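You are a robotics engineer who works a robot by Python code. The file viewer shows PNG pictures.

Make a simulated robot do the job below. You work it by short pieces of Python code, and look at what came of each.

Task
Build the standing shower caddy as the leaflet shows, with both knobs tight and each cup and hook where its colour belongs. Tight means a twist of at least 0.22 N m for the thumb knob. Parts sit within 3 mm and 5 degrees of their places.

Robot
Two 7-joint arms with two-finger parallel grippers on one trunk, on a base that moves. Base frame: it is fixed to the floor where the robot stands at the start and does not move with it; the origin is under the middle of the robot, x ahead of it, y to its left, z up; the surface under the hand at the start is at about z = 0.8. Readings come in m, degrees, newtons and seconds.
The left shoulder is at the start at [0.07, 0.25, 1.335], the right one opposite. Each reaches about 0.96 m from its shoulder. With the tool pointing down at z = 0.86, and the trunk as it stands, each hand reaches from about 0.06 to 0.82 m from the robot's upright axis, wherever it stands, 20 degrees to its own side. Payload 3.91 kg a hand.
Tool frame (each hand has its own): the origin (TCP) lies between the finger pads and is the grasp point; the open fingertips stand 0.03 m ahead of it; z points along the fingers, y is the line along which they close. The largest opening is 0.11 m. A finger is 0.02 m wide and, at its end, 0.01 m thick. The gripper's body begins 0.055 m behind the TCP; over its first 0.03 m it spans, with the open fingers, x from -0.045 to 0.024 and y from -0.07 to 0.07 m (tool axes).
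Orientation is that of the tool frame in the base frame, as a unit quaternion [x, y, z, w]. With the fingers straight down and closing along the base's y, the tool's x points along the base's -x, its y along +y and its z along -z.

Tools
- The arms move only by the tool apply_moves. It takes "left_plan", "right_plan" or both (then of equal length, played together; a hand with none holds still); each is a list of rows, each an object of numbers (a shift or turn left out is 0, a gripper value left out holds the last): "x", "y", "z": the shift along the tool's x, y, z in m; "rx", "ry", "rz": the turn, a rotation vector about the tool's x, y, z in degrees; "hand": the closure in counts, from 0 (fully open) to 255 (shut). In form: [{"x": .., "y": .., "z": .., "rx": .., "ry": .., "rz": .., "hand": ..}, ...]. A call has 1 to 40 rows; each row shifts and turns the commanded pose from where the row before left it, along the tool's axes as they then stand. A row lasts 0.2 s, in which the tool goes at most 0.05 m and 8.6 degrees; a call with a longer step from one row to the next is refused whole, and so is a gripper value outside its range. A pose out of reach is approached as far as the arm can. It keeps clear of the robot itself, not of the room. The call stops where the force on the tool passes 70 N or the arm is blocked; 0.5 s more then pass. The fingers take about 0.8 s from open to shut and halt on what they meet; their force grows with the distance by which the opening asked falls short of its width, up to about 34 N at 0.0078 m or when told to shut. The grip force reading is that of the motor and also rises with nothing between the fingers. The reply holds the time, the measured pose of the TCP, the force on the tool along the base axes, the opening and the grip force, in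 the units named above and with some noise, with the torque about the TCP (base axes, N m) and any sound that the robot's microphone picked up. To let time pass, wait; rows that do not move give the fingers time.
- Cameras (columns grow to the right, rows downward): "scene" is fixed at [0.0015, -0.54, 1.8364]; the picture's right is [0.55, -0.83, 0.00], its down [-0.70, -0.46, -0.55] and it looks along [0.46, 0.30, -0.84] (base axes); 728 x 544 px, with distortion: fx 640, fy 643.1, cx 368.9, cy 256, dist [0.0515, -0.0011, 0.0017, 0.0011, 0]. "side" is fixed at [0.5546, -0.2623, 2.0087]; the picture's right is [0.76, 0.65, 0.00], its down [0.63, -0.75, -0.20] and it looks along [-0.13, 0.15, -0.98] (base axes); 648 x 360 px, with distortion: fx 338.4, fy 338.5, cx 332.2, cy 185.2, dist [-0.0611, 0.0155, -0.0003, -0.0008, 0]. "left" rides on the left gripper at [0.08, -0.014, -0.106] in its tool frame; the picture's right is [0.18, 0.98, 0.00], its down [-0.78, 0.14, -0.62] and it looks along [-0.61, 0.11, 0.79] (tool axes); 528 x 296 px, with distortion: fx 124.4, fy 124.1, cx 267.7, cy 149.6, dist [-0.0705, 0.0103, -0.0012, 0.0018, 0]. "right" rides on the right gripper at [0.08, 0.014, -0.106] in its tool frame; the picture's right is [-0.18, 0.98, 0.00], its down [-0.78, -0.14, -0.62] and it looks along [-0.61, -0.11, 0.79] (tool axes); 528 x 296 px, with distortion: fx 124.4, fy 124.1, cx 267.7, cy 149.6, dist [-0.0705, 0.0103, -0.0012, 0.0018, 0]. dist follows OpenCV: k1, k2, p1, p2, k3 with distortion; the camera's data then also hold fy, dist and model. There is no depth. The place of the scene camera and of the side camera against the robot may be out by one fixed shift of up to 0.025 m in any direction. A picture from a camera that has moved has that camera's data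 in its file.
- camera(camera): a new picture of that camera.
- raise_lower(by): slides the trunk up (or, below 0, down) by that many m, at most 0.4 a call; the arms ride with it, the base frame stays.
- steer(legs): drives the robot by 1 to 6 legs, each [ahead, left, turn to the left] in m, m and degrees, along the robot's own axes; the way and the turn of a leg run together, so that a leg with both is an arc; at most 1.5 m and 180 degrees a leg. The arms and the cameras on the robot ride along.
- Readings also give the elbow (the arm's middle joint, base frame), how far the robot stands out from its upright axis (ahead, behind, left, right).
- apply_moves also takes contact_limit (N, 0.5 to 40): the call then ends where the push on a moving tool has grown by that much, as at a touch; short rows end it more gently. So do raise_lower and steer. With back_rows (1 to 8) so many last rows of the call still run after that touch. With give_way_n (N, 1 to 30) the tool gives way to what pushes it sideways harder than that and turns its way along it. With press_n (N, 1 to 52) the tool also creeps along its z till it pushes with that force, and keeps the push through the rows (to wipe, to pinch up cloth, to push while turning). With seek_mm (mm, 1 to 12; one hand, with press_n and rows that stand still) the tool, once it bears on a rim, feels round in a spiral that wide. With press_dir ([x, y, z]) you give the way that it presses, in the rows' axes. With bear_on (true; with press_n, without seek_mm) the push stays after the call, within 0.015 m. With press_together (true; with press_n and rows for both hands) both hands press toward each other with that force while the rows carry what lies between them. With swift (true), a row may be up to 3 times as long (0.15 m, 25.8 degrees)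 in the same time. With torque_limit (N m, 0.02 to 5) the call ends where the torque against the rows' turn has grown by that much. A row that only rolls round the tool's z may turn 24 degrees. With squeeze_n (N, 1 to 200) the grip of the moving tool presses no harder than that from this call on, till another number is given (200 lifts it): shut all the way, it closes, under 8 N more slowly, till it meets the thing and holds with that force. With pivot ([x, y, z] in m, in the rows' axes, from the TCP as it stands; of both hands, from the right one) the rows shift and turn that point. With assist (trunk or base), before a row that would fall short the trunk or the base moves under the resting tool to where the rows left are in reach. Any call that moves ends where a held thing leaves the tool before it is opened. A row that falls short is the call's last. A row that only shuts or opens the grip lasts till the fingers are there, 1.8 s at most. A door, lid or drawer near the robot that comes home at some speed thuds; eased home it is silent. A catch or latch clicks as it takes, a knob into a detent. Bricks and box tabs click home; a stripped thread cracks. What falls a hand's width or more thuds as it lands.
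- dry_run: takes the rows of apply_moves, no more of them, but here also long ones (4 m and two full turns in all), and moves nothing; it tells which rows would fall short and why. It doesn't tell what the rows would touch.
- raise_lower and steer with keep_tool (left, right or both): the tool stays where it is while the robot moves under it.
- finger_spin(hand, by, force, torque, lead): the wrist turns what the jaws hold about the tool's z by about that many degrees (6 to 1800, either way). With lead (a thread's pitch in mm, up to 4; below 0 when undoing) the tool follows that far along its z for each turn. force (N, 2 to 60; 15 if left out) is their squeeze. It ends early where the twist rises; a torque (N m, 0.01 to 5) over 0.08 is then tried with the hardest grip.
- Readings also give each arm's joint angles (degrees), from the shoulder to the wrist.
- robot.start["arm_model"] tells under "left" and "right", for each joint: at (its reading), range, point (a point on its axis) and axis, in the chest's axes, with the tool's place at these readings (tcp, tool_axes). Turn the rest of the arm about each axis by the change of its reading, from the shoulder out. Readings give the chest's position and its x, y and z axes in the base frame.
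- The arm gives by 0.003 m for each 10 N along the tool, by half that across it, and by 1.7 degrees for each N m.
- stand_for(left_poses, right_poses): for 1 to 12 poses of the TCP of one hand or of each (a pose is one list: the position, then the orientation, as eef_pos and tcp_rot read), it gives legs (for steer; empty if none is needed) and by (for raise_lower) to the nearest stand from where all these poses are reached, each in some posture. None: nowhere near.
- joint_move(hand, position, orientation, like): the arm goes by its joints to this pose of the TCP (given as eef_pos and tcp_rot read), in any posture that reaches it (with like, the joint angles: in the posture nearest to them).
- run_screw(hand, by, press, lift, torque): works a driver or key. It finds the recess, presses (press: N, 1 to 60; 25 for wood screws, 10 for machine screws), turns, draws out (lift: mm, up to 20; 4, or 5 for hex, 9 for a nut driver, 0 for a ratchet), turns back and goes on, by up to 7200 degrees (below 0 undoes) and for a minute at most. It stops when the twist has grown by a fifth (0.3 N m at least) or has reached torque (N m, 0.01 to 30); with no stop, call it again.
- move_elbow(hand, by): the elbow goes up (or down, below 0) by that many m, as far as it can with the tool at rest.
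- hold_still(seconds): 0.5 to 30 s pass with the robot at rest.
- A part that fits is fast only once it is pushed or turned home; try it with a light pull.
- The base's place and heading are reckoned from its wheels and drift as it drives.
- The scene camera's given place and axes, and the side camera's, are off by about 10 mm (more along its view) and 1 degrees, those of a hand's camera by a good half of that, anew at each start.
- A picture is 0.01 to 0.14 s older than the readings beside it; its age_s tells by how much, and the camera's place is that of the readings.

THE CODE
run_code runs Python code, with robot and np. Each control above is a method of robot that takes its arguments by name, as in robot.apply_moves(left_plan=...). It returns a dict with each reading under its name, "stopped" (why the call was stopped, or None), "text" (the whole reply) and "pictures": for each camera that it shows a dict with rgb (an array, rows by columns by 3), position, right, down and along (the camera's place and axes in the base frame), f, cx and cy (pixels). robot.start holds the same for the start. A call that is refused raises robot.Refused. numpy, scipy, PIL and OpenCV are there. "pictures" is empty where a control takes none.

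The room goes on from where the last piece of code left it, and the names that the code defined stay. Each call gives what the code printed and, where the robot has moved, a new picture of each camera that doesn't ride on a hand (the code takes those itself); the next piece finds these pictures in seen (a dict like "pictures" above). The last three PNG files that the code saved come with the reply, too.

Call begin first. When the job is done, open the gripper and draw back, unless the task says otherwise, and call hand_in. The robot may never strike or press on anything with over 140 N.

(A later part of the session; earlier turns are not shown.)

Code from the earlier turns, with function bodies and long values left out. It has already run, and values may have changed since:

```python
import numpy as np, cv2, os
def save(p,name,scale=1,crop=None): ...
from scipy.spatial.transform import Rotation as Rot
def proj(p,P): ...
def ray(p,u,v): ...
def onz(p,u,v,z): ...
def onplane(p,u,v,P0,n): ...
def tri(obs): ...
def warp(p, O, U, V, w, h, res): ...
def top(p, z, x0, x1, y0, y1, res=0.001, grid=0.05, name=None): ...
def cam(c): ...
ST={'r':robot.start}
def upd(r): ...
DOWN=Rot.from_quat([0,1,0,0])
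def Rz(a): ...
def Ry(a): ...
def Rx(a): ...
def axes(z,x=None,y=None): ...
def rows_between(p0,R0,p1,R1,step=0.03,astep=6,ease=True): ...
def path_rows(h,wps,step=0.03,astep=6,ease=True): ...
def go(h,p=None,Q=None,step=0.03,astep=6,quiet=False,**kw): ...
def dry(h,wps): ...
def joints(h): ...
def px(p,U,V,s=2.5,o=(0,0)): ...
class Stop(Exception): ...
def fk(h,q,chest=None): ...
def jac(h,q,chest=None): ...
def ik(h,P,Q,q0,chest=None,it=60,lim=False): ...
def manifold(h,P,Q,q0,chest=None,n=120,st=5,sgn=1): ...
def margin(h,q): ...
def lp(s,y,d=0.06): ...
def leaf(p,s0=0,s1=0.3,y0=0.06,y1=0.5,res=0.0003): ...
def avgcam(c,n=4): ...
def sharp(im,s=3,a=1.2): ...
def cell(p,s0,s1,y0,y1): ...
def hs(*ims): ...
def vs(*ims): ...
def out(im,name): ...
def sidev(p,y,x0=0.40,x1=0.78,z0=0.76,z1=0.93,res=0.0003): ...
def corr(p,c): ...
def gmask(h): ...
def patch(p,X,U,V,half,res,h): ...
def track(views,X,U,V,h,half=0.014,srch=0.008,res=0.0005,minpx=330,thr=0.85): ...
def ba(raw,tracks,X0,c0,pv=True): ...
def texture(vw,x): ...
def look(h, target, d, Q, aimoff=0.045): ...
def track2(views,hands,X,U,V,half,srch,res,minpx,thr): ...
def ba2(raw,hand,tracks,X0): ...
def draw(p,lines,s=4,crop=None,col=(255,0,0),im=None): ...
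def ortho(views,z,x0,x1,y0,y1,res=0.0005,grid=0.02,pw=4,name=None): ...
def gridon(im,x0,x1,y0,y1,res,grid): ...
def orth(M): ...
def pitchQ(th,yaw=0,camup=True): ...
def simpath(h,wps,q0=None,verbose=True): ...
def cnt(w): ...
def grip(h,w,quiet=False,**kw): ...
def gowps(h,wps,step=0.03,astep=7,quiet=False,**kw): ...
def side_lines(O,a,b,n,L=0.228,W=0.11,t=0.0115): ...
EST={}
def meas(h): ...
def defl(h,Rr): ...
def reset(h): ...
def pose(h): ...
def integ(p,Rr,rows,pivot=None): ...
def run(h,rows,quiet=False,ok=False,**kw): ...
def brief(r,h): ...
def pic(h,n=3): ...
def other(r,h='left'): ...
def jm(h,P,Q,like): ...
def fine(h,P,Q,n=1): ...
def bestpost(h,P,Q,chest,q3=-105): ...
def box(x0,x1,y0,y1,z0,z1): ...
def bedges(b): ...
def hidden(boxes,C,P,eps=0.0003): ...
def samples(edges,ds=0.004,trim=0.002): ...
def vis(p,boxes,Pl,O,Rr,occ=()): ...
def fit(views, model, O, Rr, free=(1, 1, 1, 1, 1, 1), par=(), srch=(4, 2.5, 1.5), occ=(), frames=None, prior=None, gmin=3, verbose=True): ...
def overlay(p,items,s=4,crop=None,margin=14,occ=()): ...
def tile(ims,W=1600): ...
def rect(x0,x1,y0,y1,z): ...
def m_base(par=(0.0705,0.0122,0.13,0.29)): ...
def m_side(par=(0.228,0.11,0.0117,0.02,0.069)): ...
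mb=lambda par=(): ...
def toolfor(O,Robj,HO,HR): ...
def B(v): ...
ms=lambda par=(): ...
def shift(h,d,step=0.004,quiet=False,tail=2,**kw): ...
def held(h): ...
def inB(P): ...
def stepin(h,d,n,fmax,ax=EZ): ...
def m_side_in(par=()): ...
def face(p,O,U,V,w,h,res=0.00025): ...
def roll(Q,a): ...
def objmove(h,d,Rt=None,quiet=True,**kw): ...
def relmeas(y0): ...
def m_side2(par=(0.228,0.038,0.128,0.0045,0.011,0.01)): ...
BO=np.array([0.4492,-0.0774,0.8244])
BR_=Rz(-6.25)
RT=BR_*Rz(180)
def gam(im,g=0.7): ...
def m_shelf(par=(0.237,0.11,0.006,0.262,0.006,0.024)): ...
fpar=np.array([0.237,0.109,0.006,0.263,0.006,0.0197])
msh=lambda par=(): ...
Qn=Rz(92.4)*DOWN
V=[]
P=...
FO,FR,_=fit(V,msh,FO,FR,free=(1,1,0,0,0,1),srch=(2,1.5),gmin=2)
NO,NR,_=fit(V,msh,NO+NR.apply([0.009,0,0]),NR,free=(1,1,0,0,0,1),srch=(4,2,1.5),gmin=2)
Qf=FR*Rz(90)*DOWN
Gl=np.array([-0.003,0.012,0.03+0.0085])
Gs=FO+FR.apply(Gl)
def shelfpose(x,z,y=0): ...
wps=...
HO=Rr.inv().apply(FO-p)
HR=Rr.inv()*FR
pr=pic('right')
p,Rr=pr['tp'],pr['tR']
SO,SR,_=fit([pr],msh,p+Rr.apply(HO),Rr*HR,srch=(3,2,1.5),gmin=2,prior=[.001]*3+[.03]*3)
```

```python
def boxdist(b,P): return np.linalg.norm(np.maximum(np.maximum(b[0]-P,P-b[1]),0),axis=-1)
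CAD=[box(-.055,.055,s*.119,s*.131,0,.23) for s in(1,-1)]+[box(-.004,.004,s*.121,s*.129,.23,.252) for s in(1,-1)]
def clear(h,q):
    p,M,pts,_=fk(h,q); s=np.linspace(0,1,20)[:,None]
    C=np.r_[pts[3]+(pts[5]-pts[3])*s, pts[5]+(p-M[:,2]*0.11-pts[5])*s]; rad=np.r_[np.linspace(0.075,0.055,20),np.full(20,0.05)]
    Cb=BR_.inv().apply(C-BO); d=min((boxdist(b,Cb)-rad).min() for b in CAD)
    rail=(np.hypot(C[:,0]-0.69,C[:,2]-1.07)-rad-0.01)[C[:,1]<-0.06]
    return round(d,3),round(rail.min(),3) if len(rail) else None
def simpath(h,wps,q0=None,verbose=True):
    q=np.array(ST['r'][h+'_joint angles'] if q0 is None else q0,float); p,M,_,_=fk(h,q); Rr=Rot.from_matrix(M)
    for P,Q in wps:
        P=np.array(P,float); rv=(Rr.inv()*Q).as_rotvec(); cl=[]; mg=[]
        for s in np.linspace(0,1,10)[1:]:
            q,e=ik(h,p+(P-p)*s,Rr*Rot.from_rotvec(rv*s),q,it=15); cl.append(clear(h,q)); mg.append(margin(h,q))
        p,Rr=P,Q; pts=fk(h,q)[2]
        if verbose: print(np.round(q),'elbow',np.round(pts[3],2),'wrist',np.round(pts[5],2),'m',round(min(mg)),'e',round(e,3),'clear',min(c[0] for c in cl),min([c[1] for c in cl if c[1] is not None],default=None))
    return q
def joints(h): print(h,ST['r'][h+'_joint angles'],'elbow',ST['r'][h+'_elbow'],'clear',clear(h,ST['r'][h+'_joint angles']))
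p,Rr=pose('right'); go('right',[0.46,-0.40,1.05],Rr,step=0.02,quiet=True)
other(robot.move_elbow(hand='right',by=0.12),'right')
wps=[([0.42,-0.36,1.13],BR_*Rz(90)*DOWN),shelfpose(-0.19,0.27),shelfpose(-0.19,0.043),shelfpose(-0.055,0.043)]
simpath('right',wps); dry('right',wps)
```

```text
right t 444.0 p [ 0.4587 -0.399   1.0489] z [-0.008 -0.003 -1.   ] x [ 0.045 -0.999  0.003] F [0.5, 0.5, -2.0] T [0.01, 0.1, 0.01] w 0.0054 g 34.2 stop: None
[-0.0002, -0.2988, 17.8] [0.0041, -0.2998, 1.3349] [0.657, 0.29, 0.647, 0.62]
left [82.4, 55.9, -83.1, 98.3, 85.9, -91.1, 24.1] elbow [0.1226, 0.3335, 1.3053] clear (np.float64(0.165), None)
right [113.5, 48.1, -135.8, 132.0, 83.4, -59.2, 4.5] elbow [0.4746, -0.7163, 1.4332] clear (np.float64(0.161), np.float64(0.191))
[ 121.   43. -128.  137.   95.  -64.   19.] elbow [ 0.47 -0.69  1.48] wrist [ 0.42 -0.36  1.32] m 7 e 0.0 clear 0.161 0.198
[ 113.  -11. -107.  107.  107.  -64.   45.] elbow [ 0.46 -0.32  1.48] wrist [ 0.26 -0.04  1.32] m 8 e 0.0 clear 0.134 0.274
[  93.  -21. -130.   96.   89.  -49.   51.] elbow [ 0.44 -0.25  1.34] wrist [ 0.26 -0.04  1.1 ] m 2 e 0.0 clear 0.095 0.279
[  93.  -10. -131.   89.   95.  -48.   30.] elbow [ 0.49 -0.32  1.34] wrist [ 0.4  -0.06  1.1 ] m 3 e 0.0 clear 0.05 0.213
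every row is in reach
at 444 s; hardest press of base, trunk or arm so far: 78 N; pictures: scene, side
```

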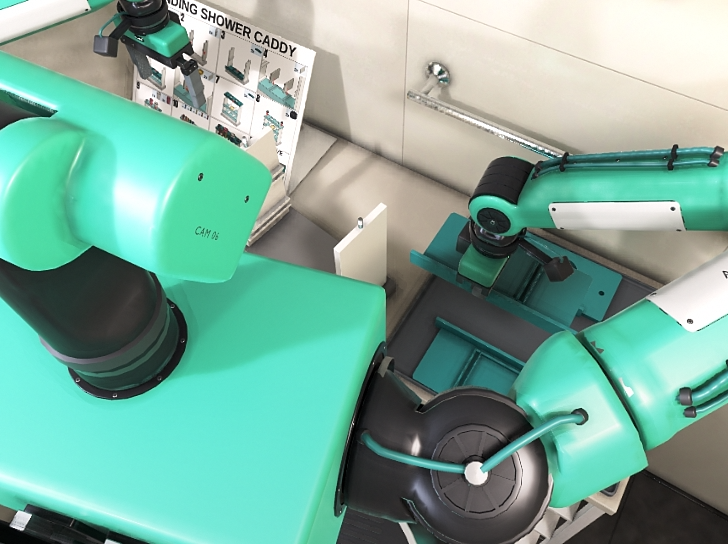

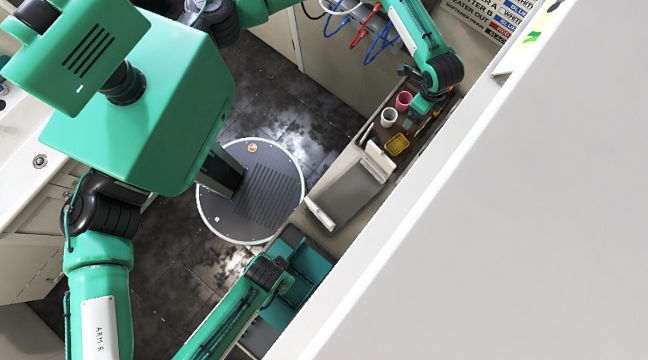

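```python
other(robot.move_elbow(hand='right',by=-0.055),'right')
wps=[([0.43,-0.38,1.15],BR_*Rz(90)*DOWN),shelfpose(-0.185,0.287),shelfpose(-0.185,0.15),shelfpose(-0.185,0.043),shelfpose(-0.055,0.043)]
simpath('right',wps)
for w in wps[:4]:
    go('right',*w,step=0.025,quiet=True); joints('right')
```

```text
right t 445.1 p [ 0.4589 -0.3993  1.0489] z [-0.008 -0.003 -1.   ] x [ 0.045 -0.999  0.003] F [0.1, -0.1, -1.5] T [0.0, 0.1, -0.02] w 0.0054 g 34.3 stop: None
[-0.0001, -0.2988, 17.8] [0.0042, -0.3006, 1.3345] [0.657, 0.29, 0.647, 0.642]
left [82.5, 56.0, -83.0, 98.3, 86.0, -91.2, 24.1] elbow [0.1226, 0.3335, 1.3053] clear (np.float64(0.166), None)
right [102.9, 53.7, -122.7, 132.1, 80.9, -68.6, 3.0] elbow [0.4699, -0.743, 1.378] clear (np.float64(0.162), np.float64(0.191))
[ 113.   52. -115.  137.   95.  -76.   15.] elbow [ 0.46 -0.74  1.43] wrist [ 0.43 -0.38  1.34] m 7 e 0.0 clear 0.165 0.198
[ 107.   -9. -101.  107.  103.  -72.   46.] elbow [ 0.48 -0.33  1.45] wrist [ 0.27 -0.04  1.34] m 7 e 0.0 clear 0.15 0.277
[  97.  -13. -115.  103.   91.  -63.   49.] elbow [ 0.47 -0.3   1.37] wrist [ 0.27 -0.04  1.2 ] m 10 e 0.0 clear 0.132 0.285
[  87.  -16. -125.   96.   83.  -57.   49.] elbow [ 0.46 -0.28  1.3 ] wrist [ 0.27 -0.04  1.1 ] m 7 e 0.0 clear 0.076 0.24
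[  88.   -6. -125.   89.   89.  -55.   30.] elbow [ 0.5  -0.34  1.31] wrist [ 0.4  -0.06  1.1 ] m 8 e 0.0 clear 0.038 0.201
right [113.0, 52.9, -114.1, 138.0, 94.8, -76.2, 15.5] elbow [0.4612, -0.7414, 1.4256] clear (np.float64(0.207), np.float64(0.269))
right [106.9, -8.8, -100.6, 107.1, 102.9, -72.9, 46.3] elbow [0.4736, -0.3284, 1.4435] clear (np.float64(0.219), np.float64(0.349))
right [95.9, -12.6, -114.5, 104.5, 89.8, -63.4, 49.7] elbow [0.477, -0.3016, 1.3677] clear (np.float64(0.14), np.float64(0.286))
right [78.4, -11.4, -117.8, 96.9, 74.3, -66.4, 48.2] elbow [0.4745, -0.3136, 1.246] clear (np.float64(0.052), np.float64(0.197))
at 455 s; hardest press of base, trunk or arm so far: 78 N; pictures: scene, side
```

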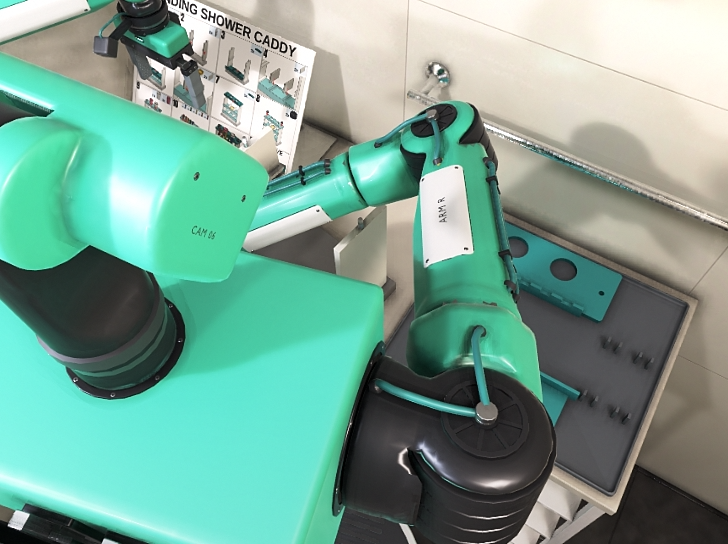

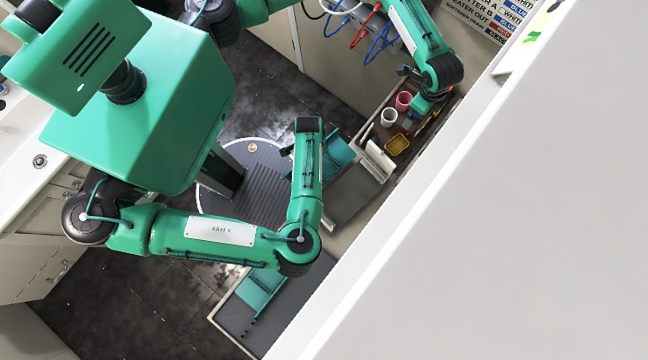

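```python
other(robot.move_elbow(hand='right',by=0.05),'right')
wl=[([0.44,0.20,1.03],Rz(-45)*DOWN),([0.34,0.16,0.96],Rz(-90)*DOWN),([0.33,0.15,0.94],Rz(-90)*Ry(-25)*DOWN),([0.36,0.15,0.97],Rz(-30)*DOWN)]
simpath('left',wl)
V=[]
for w in wl:
    go('left',*w,quiet=True); V.append(pic('left'))
joints('left')
pr=pic('right'); p,Rr=pr['tp'],pr['tR']
sp2=(0.230,0.040,0.130,0.0043,0.0117,0.0095); ms2=lambda par=():m_side2(sp2)
def sides(): return [(ms2()[0],B([0,.1242,0]),BR_),(ms2()[0],B([0,-.1242,0]),RT)]
gocc=lambda h:[([box(-.045,.03,-.072,.072,-.3,-.055),box(-.011,.011,-.03,.03,-.06,.03),box(0,.105,-.035,.035,-.16,-.08)],*meas(h))]
SO,SR,_=fit(V+[pr],msh,p+Rr.apply(HO),Rr*HR,srch=(3,2,1.5),gmin=3,prior=[.002]*3+[.03]*3,occ=sides())
print('shelf in B',inB(SO),np.degrees((BR_.inv()*SR).as_rotvec()),'back',inB(SO+SR.apply([0.109,0,0])))
out(tile([gam(overlay(v,[(msh(),SO,SR),(ms2(),B([0,.1242,0]),BR_),(ms2(),B([0,-.1242,0]),RT)],3,crop=(30,0,290,190)),0.85) for v in V+[pr]]),'b.png')
```

```text
right t 456.5 p [ 0.2651 -0.0449  0.9039] z [-0.004  0.004 -1.   ] x [-0.113 -0.994 -0.004] F [-0.1, 0.5, -3.0] T [0.01, 0.11, 0.03] w 0.0054 g 33.4 stop: None
[-0.0002, -0.2988, 17.8] [0.0012, -0.2983, 1.3391] [0.657, 0.29, 0.648, 0.321]
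left [82.8, 55.8, -84.1, 98.3, 86.0, -90.5, 24.3] elbow [0.1205, 0.3339, 1.3126] clear (np.float64(0.166), None)
right [85.0, -15.5, -124.3, 96.6, 80.0, -57.7, 50.4] elbow [0.4649, -0.2876, 1.2952] clear (np.float64(0.073), np.float64(0.236))
[ 76.  58. -89. 100.  81. -81. -20.] elbow [0.1  0.34 1.28] wrist [0.44 0.2  1.22] m 26 e 0.0 clear 0.113 None
[ 70.  65. -96. 115.  71. -72. -54.] elbow [0.05 0.35 1.27] wrist [0.34 0.16 1.15] m 29 e 0.0 clear 0.073 None
[ 63.  69. -93. 107.  98. -59. -78.] elbow [0.01 0.35 1.26] wrist [0.33 0.23 1.11] m 30 e 0.0 clear 0.077 None
[ 70.  62. -94. 114.  72. -74.   7.] elbow [0.06 0.35 1.27] wrist [0.36 0.15 1.16] m 30 e 0.0 clear 0.057 None
Traceback (most recent call last):
  File "code62", line 7, in <module>
    go('left',*w,quiet=True); V.append(pic('left'))
    ~~^^^^^^^^^^^^^^^^^^^^^^
  File "code3", line 51, in go
    return run(h,path_rows(h,[(p,Q)],step,astep),quiet,**kw)
  File "code31", line 35, in run
    if 'leant' in r['text']: raise Stop('lean')
                             ^^^^^^^^^^^^^^^^^^
Stop: lean
at 463 s; hardest press of base, trunk or arm so far: 78 N; pictures: scene, side
```

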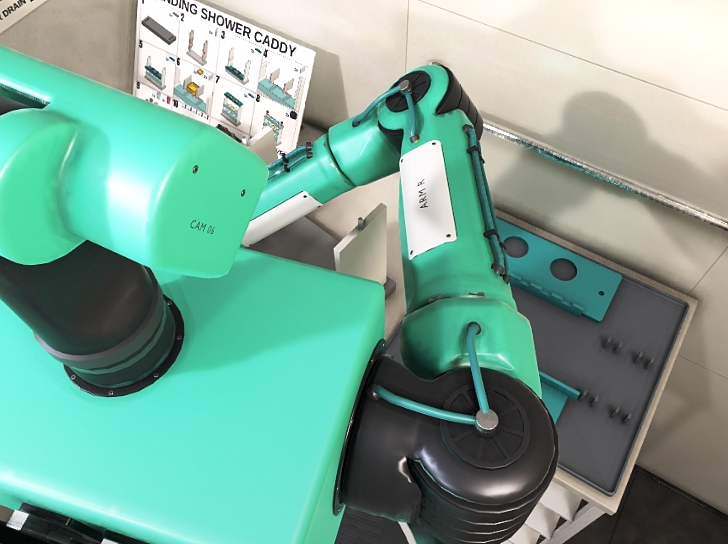

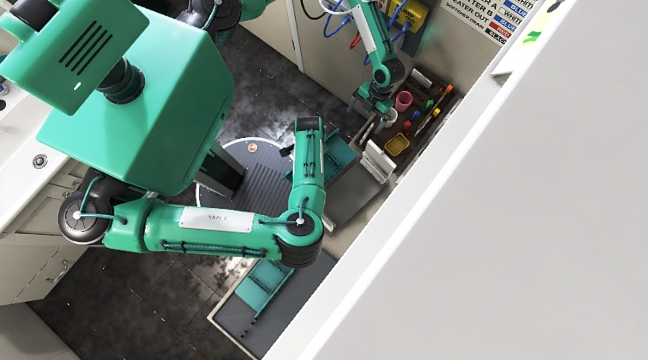

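```python
print(ST['r']['text']); print(len(V))
pl=pic('left'); save(pl,'a.png',2.5); save(cam('side'),'b.png',5,(200,0,460,130))
```

```text
t: 462.8
left_eef_pos: [0.3303, 0.1495, 0.9404]
left_tcp_rot: [0.69, 0.691, -0.154, 0.151]
left_wrist_force: [0.3, -0.2, 0.5]
left_ft_torque: [0.04, 0.0, 0.0]
left_width: 0.1101
left_gripper_force: 0.0
left_joint angles: [60.9, 69.5, -90.0, 107.6, 97.3, -59.7, -77.6]
left_elbow: [0.0114, 0.3498, 1.266]
right_eef_pos: [0.265, -0.0449, 0.904]
right_tcp_rot: [-0.667, 0.745, 0.004, 0.0]
right_wrist_force: [-0.6, 0.5, -1.7]
right_ft_torque: [0.06, 0.11, -0.01]
right_width: 0.0054
right_gripper_force: 33.9
right_joint angles: [84.8, -15.6, -124.3, 96.3, 80.0, -57.7, 50.2]
right_elbow: [0.4649, -0.2876, 1.2952]
left joints allow a turn about the tool's z of: [90.0, -250.0]
the left forearm leant on something, up to 13 N
trunk travel left (down, up): [-0.776, 0.164]
robot x, y, heading: [-0.0001, -0.2989, 17.8]
stands out: [0.538, 0.29, 0.692, 0.321]
chest position: [0.0033, -0.2997, 1.3398]
chest axes: [[0.9534, 0.3018, -0.0036], [-0.3018, 0.9534, -0.0013], [0.003, 0.0023, 1.0]]
hardest press of base, trunk or arm so far: 78 N
stops so far: 2
2
at 463 s; hardest press of base, trunk or arm so far: 78 N; pictures: a.png, b.png
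```

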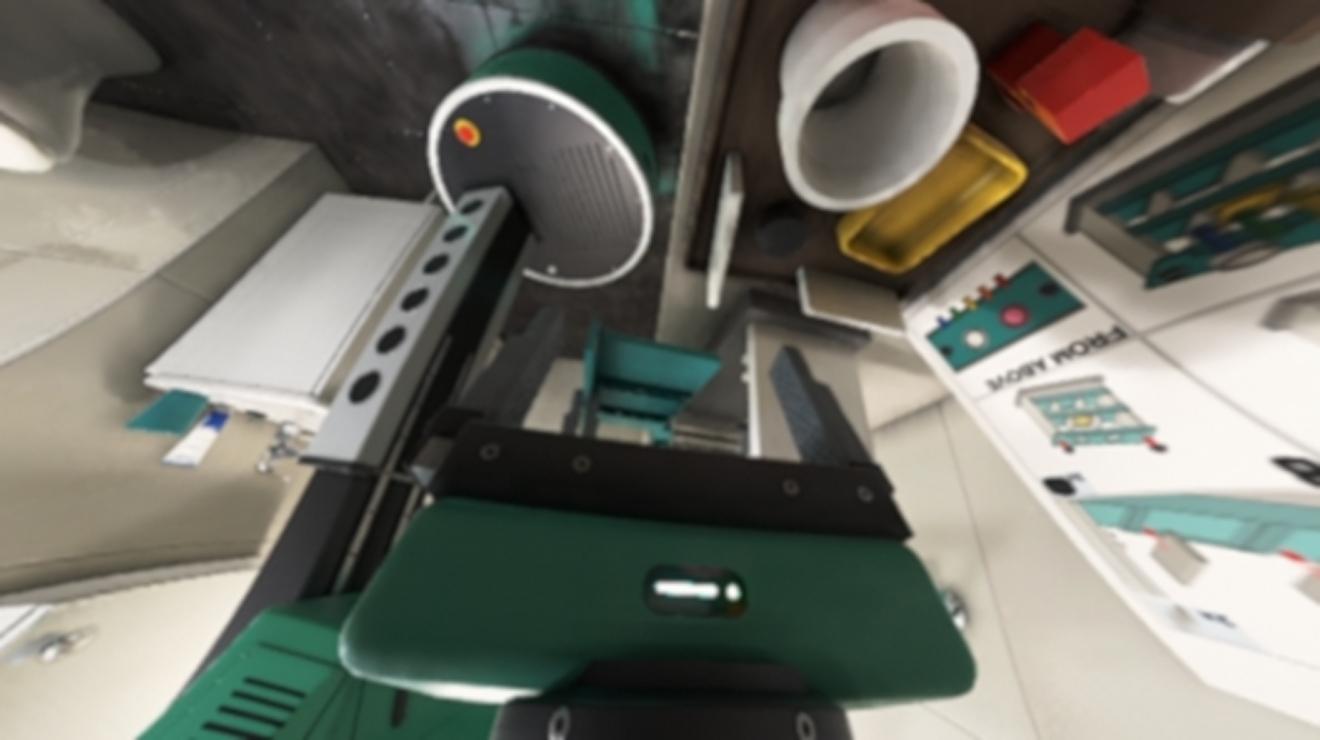

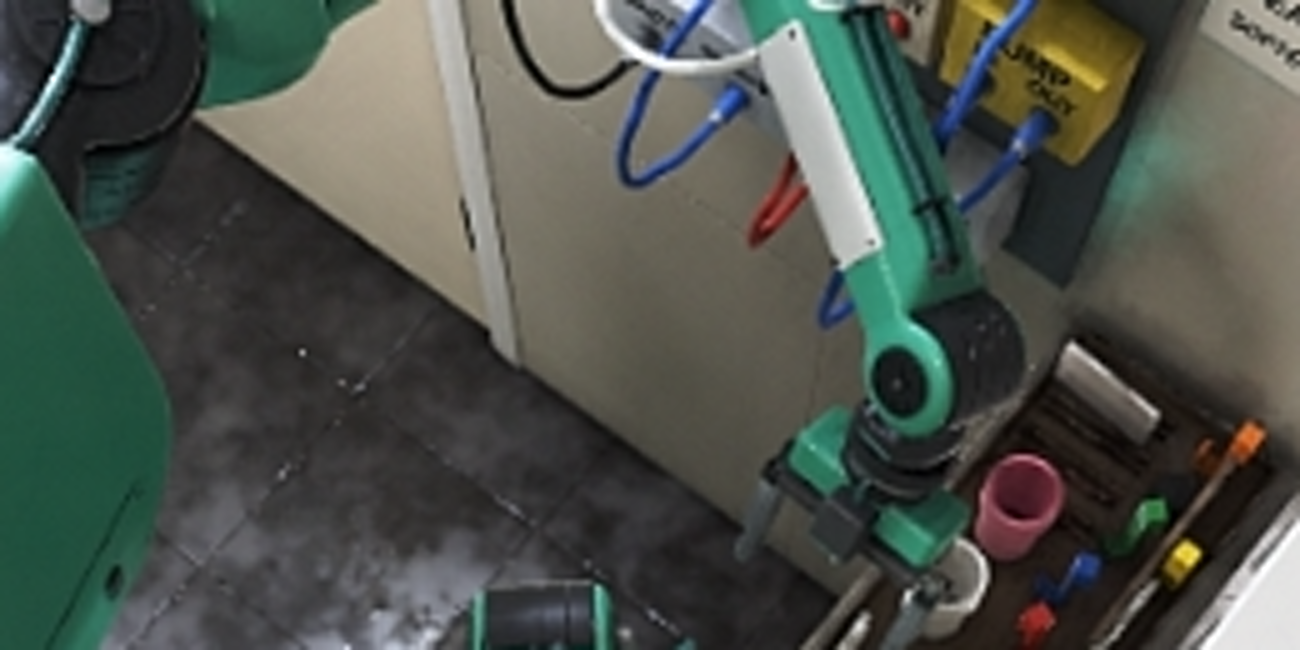

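```python
V.append(pl)
try:
    go('left',[0.35,0.15,0.97],Rz(-80)*DOWN,step=0.015,astep=4)
except Stop as e: print('stop',e); print([l for l in ST['r']['text'].split('\n') if 'leant' in l])
joints('left')
r=robot.move_elbow(hand='left',by=-0.07); upd(r); EST.clear(); brief(r,'left'); joints('left')
```

```text
left t 464.9 p [0.3508 0.1514 0.9687] z [ 0.002 -0.004 -1.   ] x [-0.176  0.984 -0.004] F [0.6, 0.7, 0.3] T [0.01, -0.04, 0.02] w 0.1101 g 0.1 stop: None
   >> the left forearm leant on something, up to 23 N
stop lean
['the left forearm leant on something, up to 23 N']
left [69.1, 64.4, -93.9, 116.1, 71.1, -73.6, -42.7] elbow [0.0527, 0.3473, 1.272] clear (np.float64(0.064), None)
left t 466.1 p [0.3509 0.1515 0.9689] z [ 0.    -0.006 -1.   ] x [-0.173  0.985 -0.006] F [-0.6, -0.6, 0.0] T [0.0, 0.0, -0.01] w 0.1101 g 0.1 stop: None
left [45.1, 62.3, -64.5, 116.0, 65.7, -84.6, -47.3] elbow [0.0274, 0.3315, 1.202] clear (np.float64(0.065), None)
at 466 s; hardest press of base, trunk or arm so far: 78 N; pictures: scene, side
```

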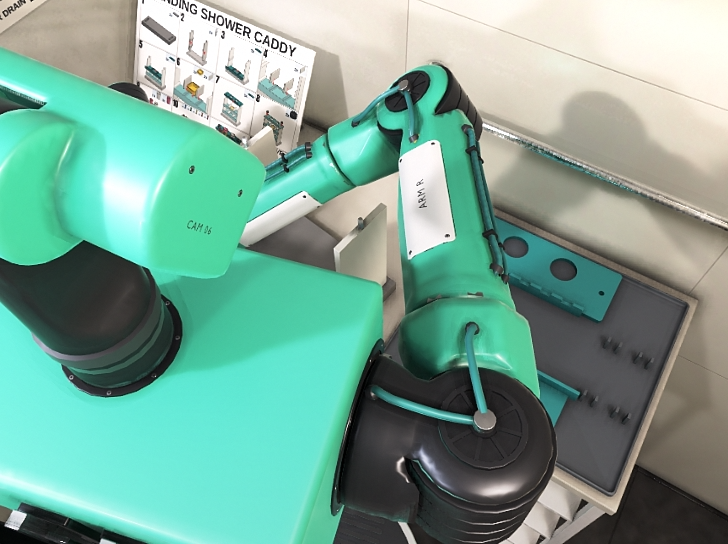

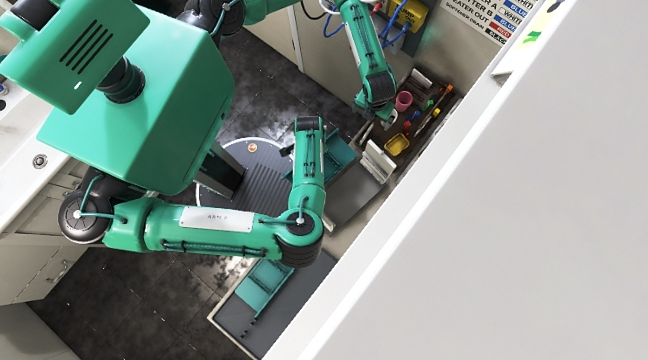

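```python
_run=run
def predict(h,rows):
    q=np.array(ST['r'][h+'_joint angles'],float); p,M,_,_=fk(h,q); Rr=Rot.from_matrix(M); E=[]
    for w in rows:
        p,Rr=integ(p,Rr,[w]); q,e=ik(h,p,Rr,q,it=8); E.append(np.r_[fk(h,q)[2][3],clear(h,q)[0]])
    return np.array(E)
def run(h,rows,quiet=False,ok=False,noguard=False,**kw):
    if not noguard and len(rows)>3:
        E=predict(h,rows); y0=ST['r']['left_elbow'][1]
        if h=='left' and E[:,1].max()>max(0.335,y0+0.003): raise Stop('guard: left elbow y %.3f'%E[:,1].max())
        if E[:,3].min()<min(0.008,E[0,3]-0.002): raise Stop('guard: arm near caddy %.3f'%E[:,3].min())
    return _run(h,rows,quiet,ok,**kw)
V.append(pic('left'))
pr=pic('right'); p,Rr=pr['tp'],pr['tR']
sp2=(0.230,0.040,0.130,0.0043,0.0117,0.0095); ms2=lambda par=():m_side2(sp2)
def sides(): return [(ms2()[0],B([0,.1242,0]),BR_),(ms2()[0],B([0,-.1242,0]),RT)]
def gocc(h): return [([box(-.045,.03,-.072,.072,-.3,-.055),box(-.011,.011,-.03,.03,-.06,.03)],*meas(h))]
SO,SR,_=fit(V+[pr],msh,p+Rr.apply(HO),Rr*HR,srch=(3,2,1.5),gmin=3,prior=[.002]*3+[.03]*3,occ=sides()+gocc('right'))
print('shelf in B',inB(SO),np.degrees((BR_.inv()*SR).as_rotvec()),'back',inB(SO+SR.apply([0.109,0,0])))
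items=[(msh(),SO,SR),(ms2(),B([0,.1242,0]),BR_),(ms2(),B([0,-.1242,0]),RT)]
out(tile([gam(overlay(v,items,4,crop=c),0.85) for v,c in zip(V+[pr],[(100,40,290,190),(200,60,340,190),(200,80,340,190),(200,60,340,190),(30,0,300,190)])]),'b.png')
```

```text
fit n 418 rms 0.23 O [ 0.2655 -0.0572  0.8686] dO [0.7 0.6 3.1] dR [ 0.33  1.87 -0.14] par [] sd [0.1 0.2 0.4 1.1 3.1 0.9]
shelf in B [-0.1848  0.0001  0.0442] [ 0.4321  1.8894 -0.1635] back [-0.0758 -0.0002  0.0407]
at 466 s; hardest press of base, trunk or arm so far: 78 N; pictures: b.png
```

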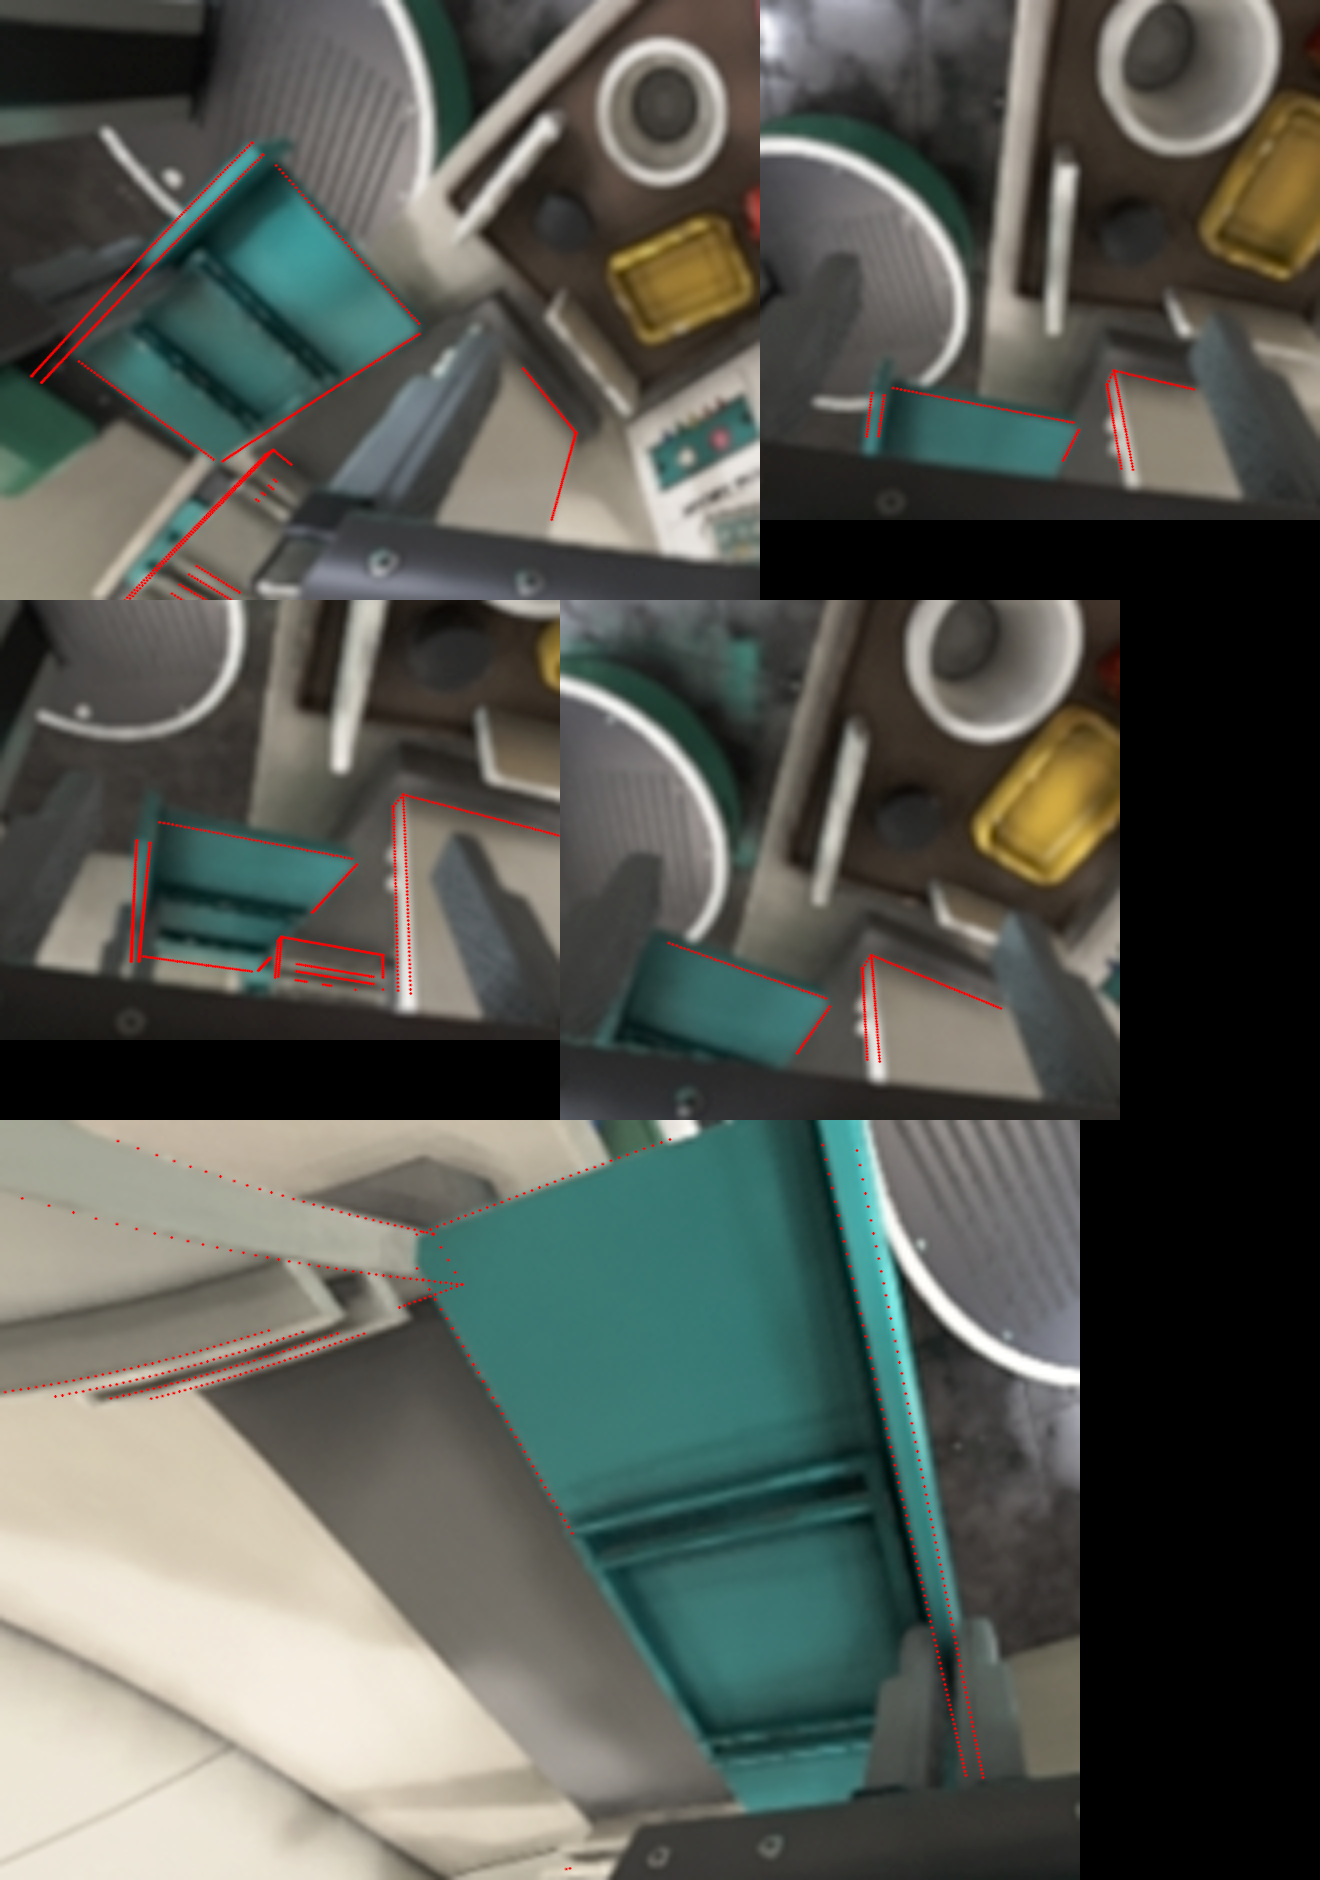

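```python
O0,R0_=p+Rr.apply(HO),Rr*HR
SOb=O0+0.6*(SO-O0); SRb=Rot.from_rotvec(0.75*(SR*R0_.inv()).as_rotvec())*R0_
HO=Rr.inv().apply(SOb-p); HR=Rr.inv()*SRb
go('right',*shelfpose(-0.172,0.043),step=0.006,astep=1); print(fine('right',*shelfpose(-0.172,0.043)))
def FB(r,h='right'): return np.round(BR_.inv().apply(r[h+'_wrist_force']),1),np.round(BR_.inv().apply(r[h+'_ft_torque']),2)
for k in range(4):
    r=shift('right',BR_.apply([0.008,0,0]),step=0.002,contact_limit=4,quiet=True,tail=3)
    print(np.round(inB(held('right')[0])*1000,1),FB(r))
    if r['stopped']: break
out(tile([gam(draw(pic('right'),[],4,(30,0,300,190)),0.85),gam(draw(pic('left'),[],5,(200,60,340,190)),0.85)],1800),'b.png')
```

```text
right t 467.6 p [ 0.277  -0.0461  0.9059] z [ 0.022 -0.007 -1.   ] x [-0.11  -0.994  0.004] F [-0.2, -0.2, -2.9] T [0.03, 0.09, 0.0] w 0.0054 g 34.0 stop: None
(array([-0.2,  0.6,  0.4]), array([-0.07,  0.08,  0.52]))
[-164.     0.4   43.2] (array([ 0.2, -0.5, -1.9]), array([0.06, 0.09, 0.  ]))
[-156.     0.8   43.2] (array([ 0.4,  0.2, -2.3]), array([ 0.08,  0.16, -0.02]))
[-148.3    0.6   43.2] (array([-0. ,  0.2, -3. ]), array([0.07, 0.13, 0.05]))
[-140.1    0.5   43.2] (array([-0.8,  0.5, -1.9]), array([ 0.07,  0.11, -0.03]))
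at 475 s; hardest press of base, trunk or arm so far: 78 N; pictures: scene, side, b.png
```

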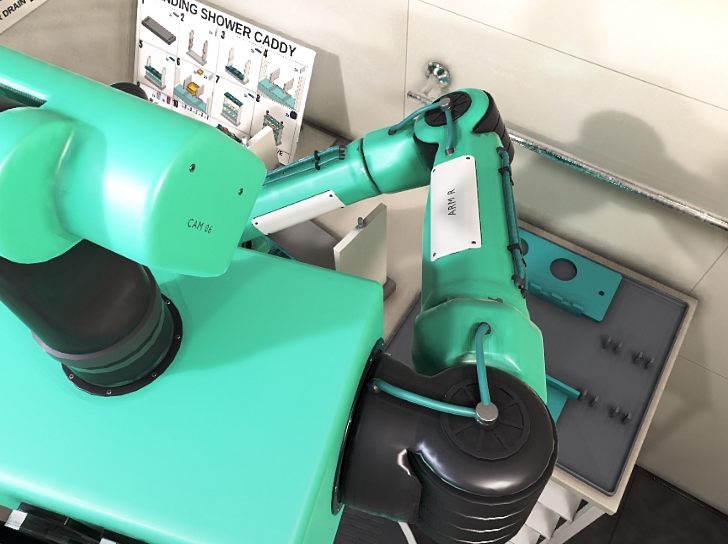

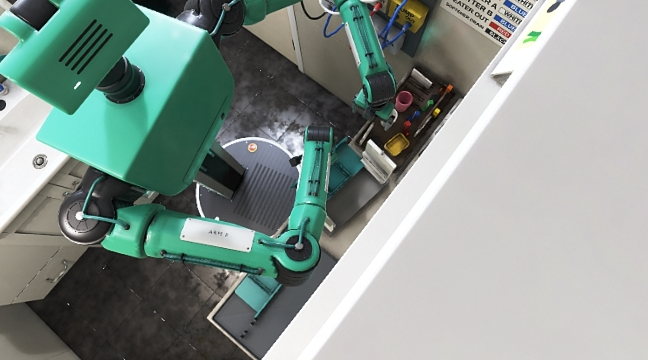

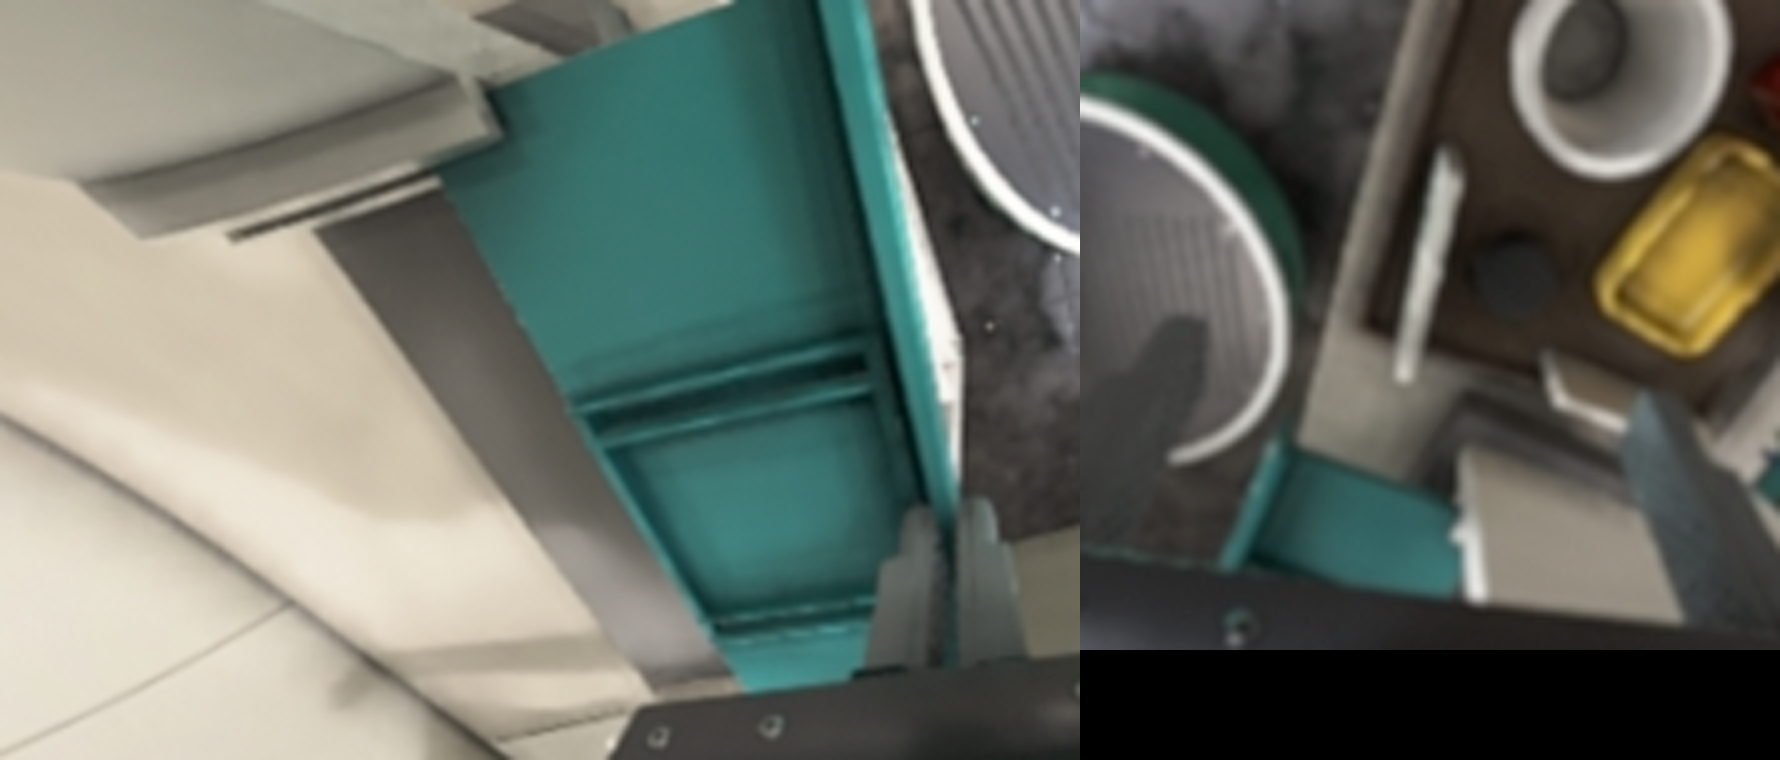

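```python
for k in range(7):
    x=inB(held('right')[0])[0]; d=min(0.015,-0.052-x)
    if d<0.0005: break
    r=shift('right',BR_.apply([d,0,0]),step=0.002,contact_limit=4,quiet=True,tail=3)
    O_,R_=held('right'); print(np.round(inB(O_)*1000,1),np.round(np.degrees((BR_.inv()*R_).as_rotvec()),2),FB(r))
    if r['stopped']: break
joints('right')
out(tile([gam(draw(pic('right'),[],4,(30,0,300,190)),0.85),gam(draw(pic('left'),[],5,(200,60,340,190)),0.85)],1800),'b.png')
```

```text
[-125.     0.8   43.4] [-0.05  0.12  0.42] (array([ 0.2, -0.9, -2.1]), array([ 0.03,  0.07, -0.07]))
[-110.     0.8   43.7] [-0.16  0.1   0.45] (array([-1. , -0.3, -1. ]), array([0.01, 0.12, 0.  ]))
[-95.2   0.9  43.6] [-0.05  0.2   0.48] (array([-0.3, -0.1, -1.9]), array([0.09, 0.18, 0.04]))
[-79.9   0.7  43.7] [-0.03  0.19  0.43] (array([-0.4, -0.7, -3.8]), array([ 0.07,  0.18, -0.01]))
[-64.7   0.3  44.4] [-0.2  0.3  0.5] (array([-0.7,  0.2, -4.8]), array([ 0.07,  0.21, -0.01]))
right t 488.8 p [ 0.3937 -0.0572  0.9046] z [ 0.011 -0.009 -1.   ] x [-0.11  -0.994  0.008] F [-1.7, 0.0, -4.3] T [0.32, 0.2, -0.13] w 0.0055 g 33.9 stop: stopped in row 9 (right hand): the force on the tool changed by as much as was asked; the commanded pose now lies on the row's line, as far along as the tool got
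[-54.    1.7  45.2] [-0.11  0.25 -0.3 ] (array([-1.7, -0.2, -4.3]), array([ 0.3 ,  0.23, -0.13]))
right [81.3, -3.2, -118.7, 88.8, 80.1, -62.7, 30.7] elbow [0.5043, -0.363, 1.2749] clear (np.float64(0.029), np.float64(0.191))
at 489 s; hardest press of base, trunk or arm so far: 78 N; pictures: scene, side, b.png
```

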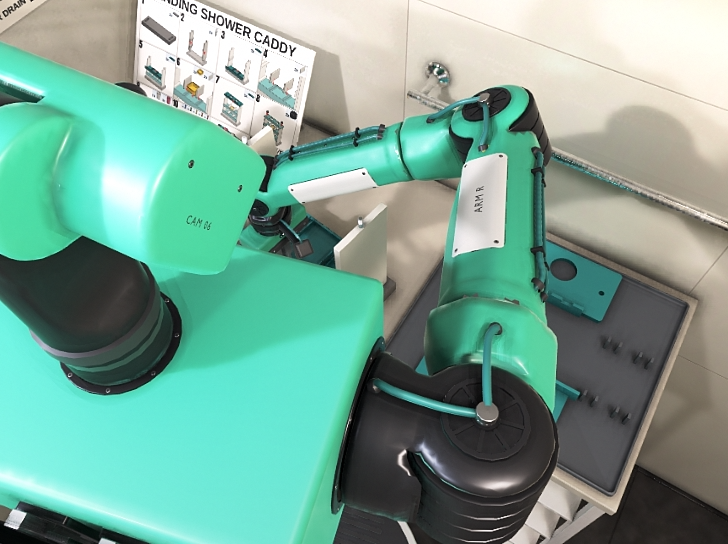

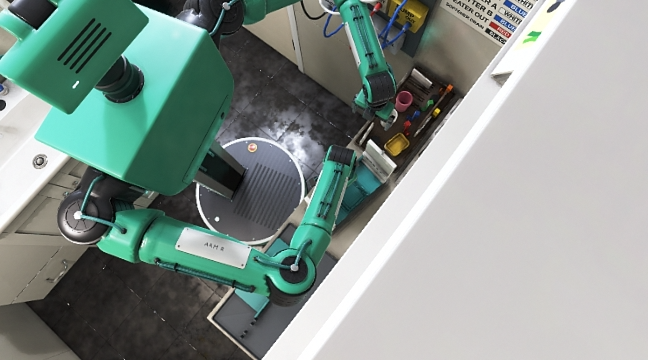

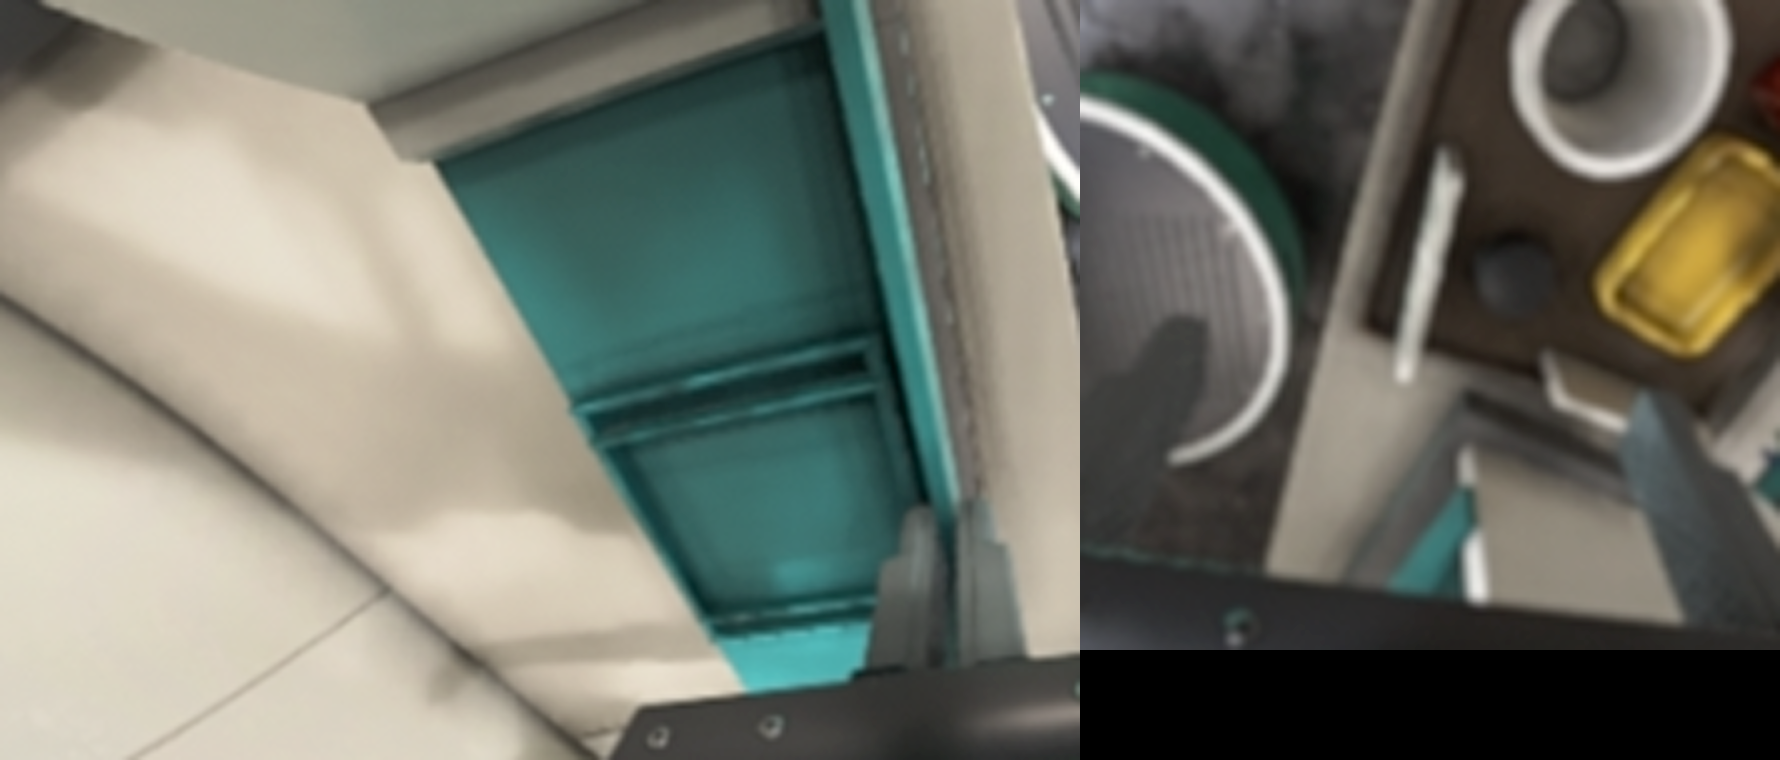

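```python
r=shift('right',[0,0,-0.0015],quiet=True,tail=3); print(FB(r))
r=shift('right',BR_.apply([0.002,0,0]),step=0.0005,contact_limit=3.5,quiet=True,tail=3); print(FB(r))
grip('right',0.016)
r=shift('right',[0,0,0.025],step=0.005,contact_limit=4,quiet=True)
p,Rr=pose('right'); go('right',p+BR_.apply([-0.03,0,0.22]),Rr,step=0.02,quiet=True); joints('right')
grip('right',0.11,quiet=True)
CV1=[]
for P,Q in [(B([0.0,0,0.30]),BR_*DOWN),(B([0.0,-0.0,0.17]),BR_*DOWN)]:
    go('right',P,Q,step=0.02,quiet=True); CV1.append(pic('right')); joints('right')
go('right',B([0,0,0.31]),BR_*DOWN,quiet=True); go('right',[0.46,-0.40,1.14],DOWN,quiet=True); joints('right')
LS_O,LS_R,_=fit(CV1,msh,B([-0.055,0,0.042]),BR_,occ=sides(),srch=(3,2,1.5))
print(inB(LS_O),np.degrees((BR_.inv()*LS_R).as_rotvec()))
out(tile([gam(overlay(v,[(msh(),LS_O,LS_R),(ms2(),B([0,.1242,0]),BR_),(ms2(),B([0,-.1242,0]),RT)],4,crop=(80,0,450,170)),0.85) for v in CV1]),'b.png')
```

```text
(array([-0.8, -0.3, -0.5]), array([ 0.11,  0.14, -0.03]))
right t 491.2 p [ 0.3935 -0.0569  0.9034] z [ 0.011 -0.009 -1.   ] x [-0.113 -0.994  0.008] F [-2.0, 1.0, -1.1] T [0.11, 0.16, -0.07] w 0.0055 g 33.8 stop: stopped in row 5 (right hand): the force on the tool changed by as much as was asked; the commanded pose now lies on the row's line, as far along as the tool got
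(array([-2.1,  0.8, -1.1]), array([ 0.09,  0.17, -0.07]))
right t 491.8 p [ 0.3934 -0.057   0.9056] z [ 0.011 -0.012 -1.   ] x [-0.113 -0.994  0.011] F [-0.6, -0.6, -0.7] T [-0.01, 0.01, 0.03] w 0.0157 g 0.1 stop: None
right [101.3, 0.4, -99.6, 102.5, 98.7, -79.3, 34.2] elbow [0.5086, -0.3864, 1.4137] clear (np.float64(0.181), np.float64(0.303))
right [102.7, 7.0, -106.6, 98.8, 100.2, -73.5, 112.3] elbow [0.5205, -0.4318, 1.4189] clear (np.float64(0.149), np.float64(0.238))
right [92.4, 3.9, -115.3, 94.1, 90.5, -64.4, 113.4] elbow [0.5241, -0.4054, 1.345] clear (np.float64(0.073), np.float64(0.187))
right [112.1, 56.4, -115.3, 134.5, 93.8, -77.1, 92.8] elbow [0.45, -0.7631, 1.4155] clear (np.float64(0.214), np.float64(0.241))
fit n 322 rms 0.3 O [ 0.391  -0.0759  0.8839] dO [-3.5 -4.5 17.5] dR [2.02 5.6  0.28] par [] sd [0.1 0.4 0.5 5.4 3.1 1.1]
[-0.058  -0.0049  0.0595] [1.4013 5.7866 0.281 ]
at 509 s; hardest press of base, trunk or arm so far: 78 N; pictures: scene, side, b.png
```

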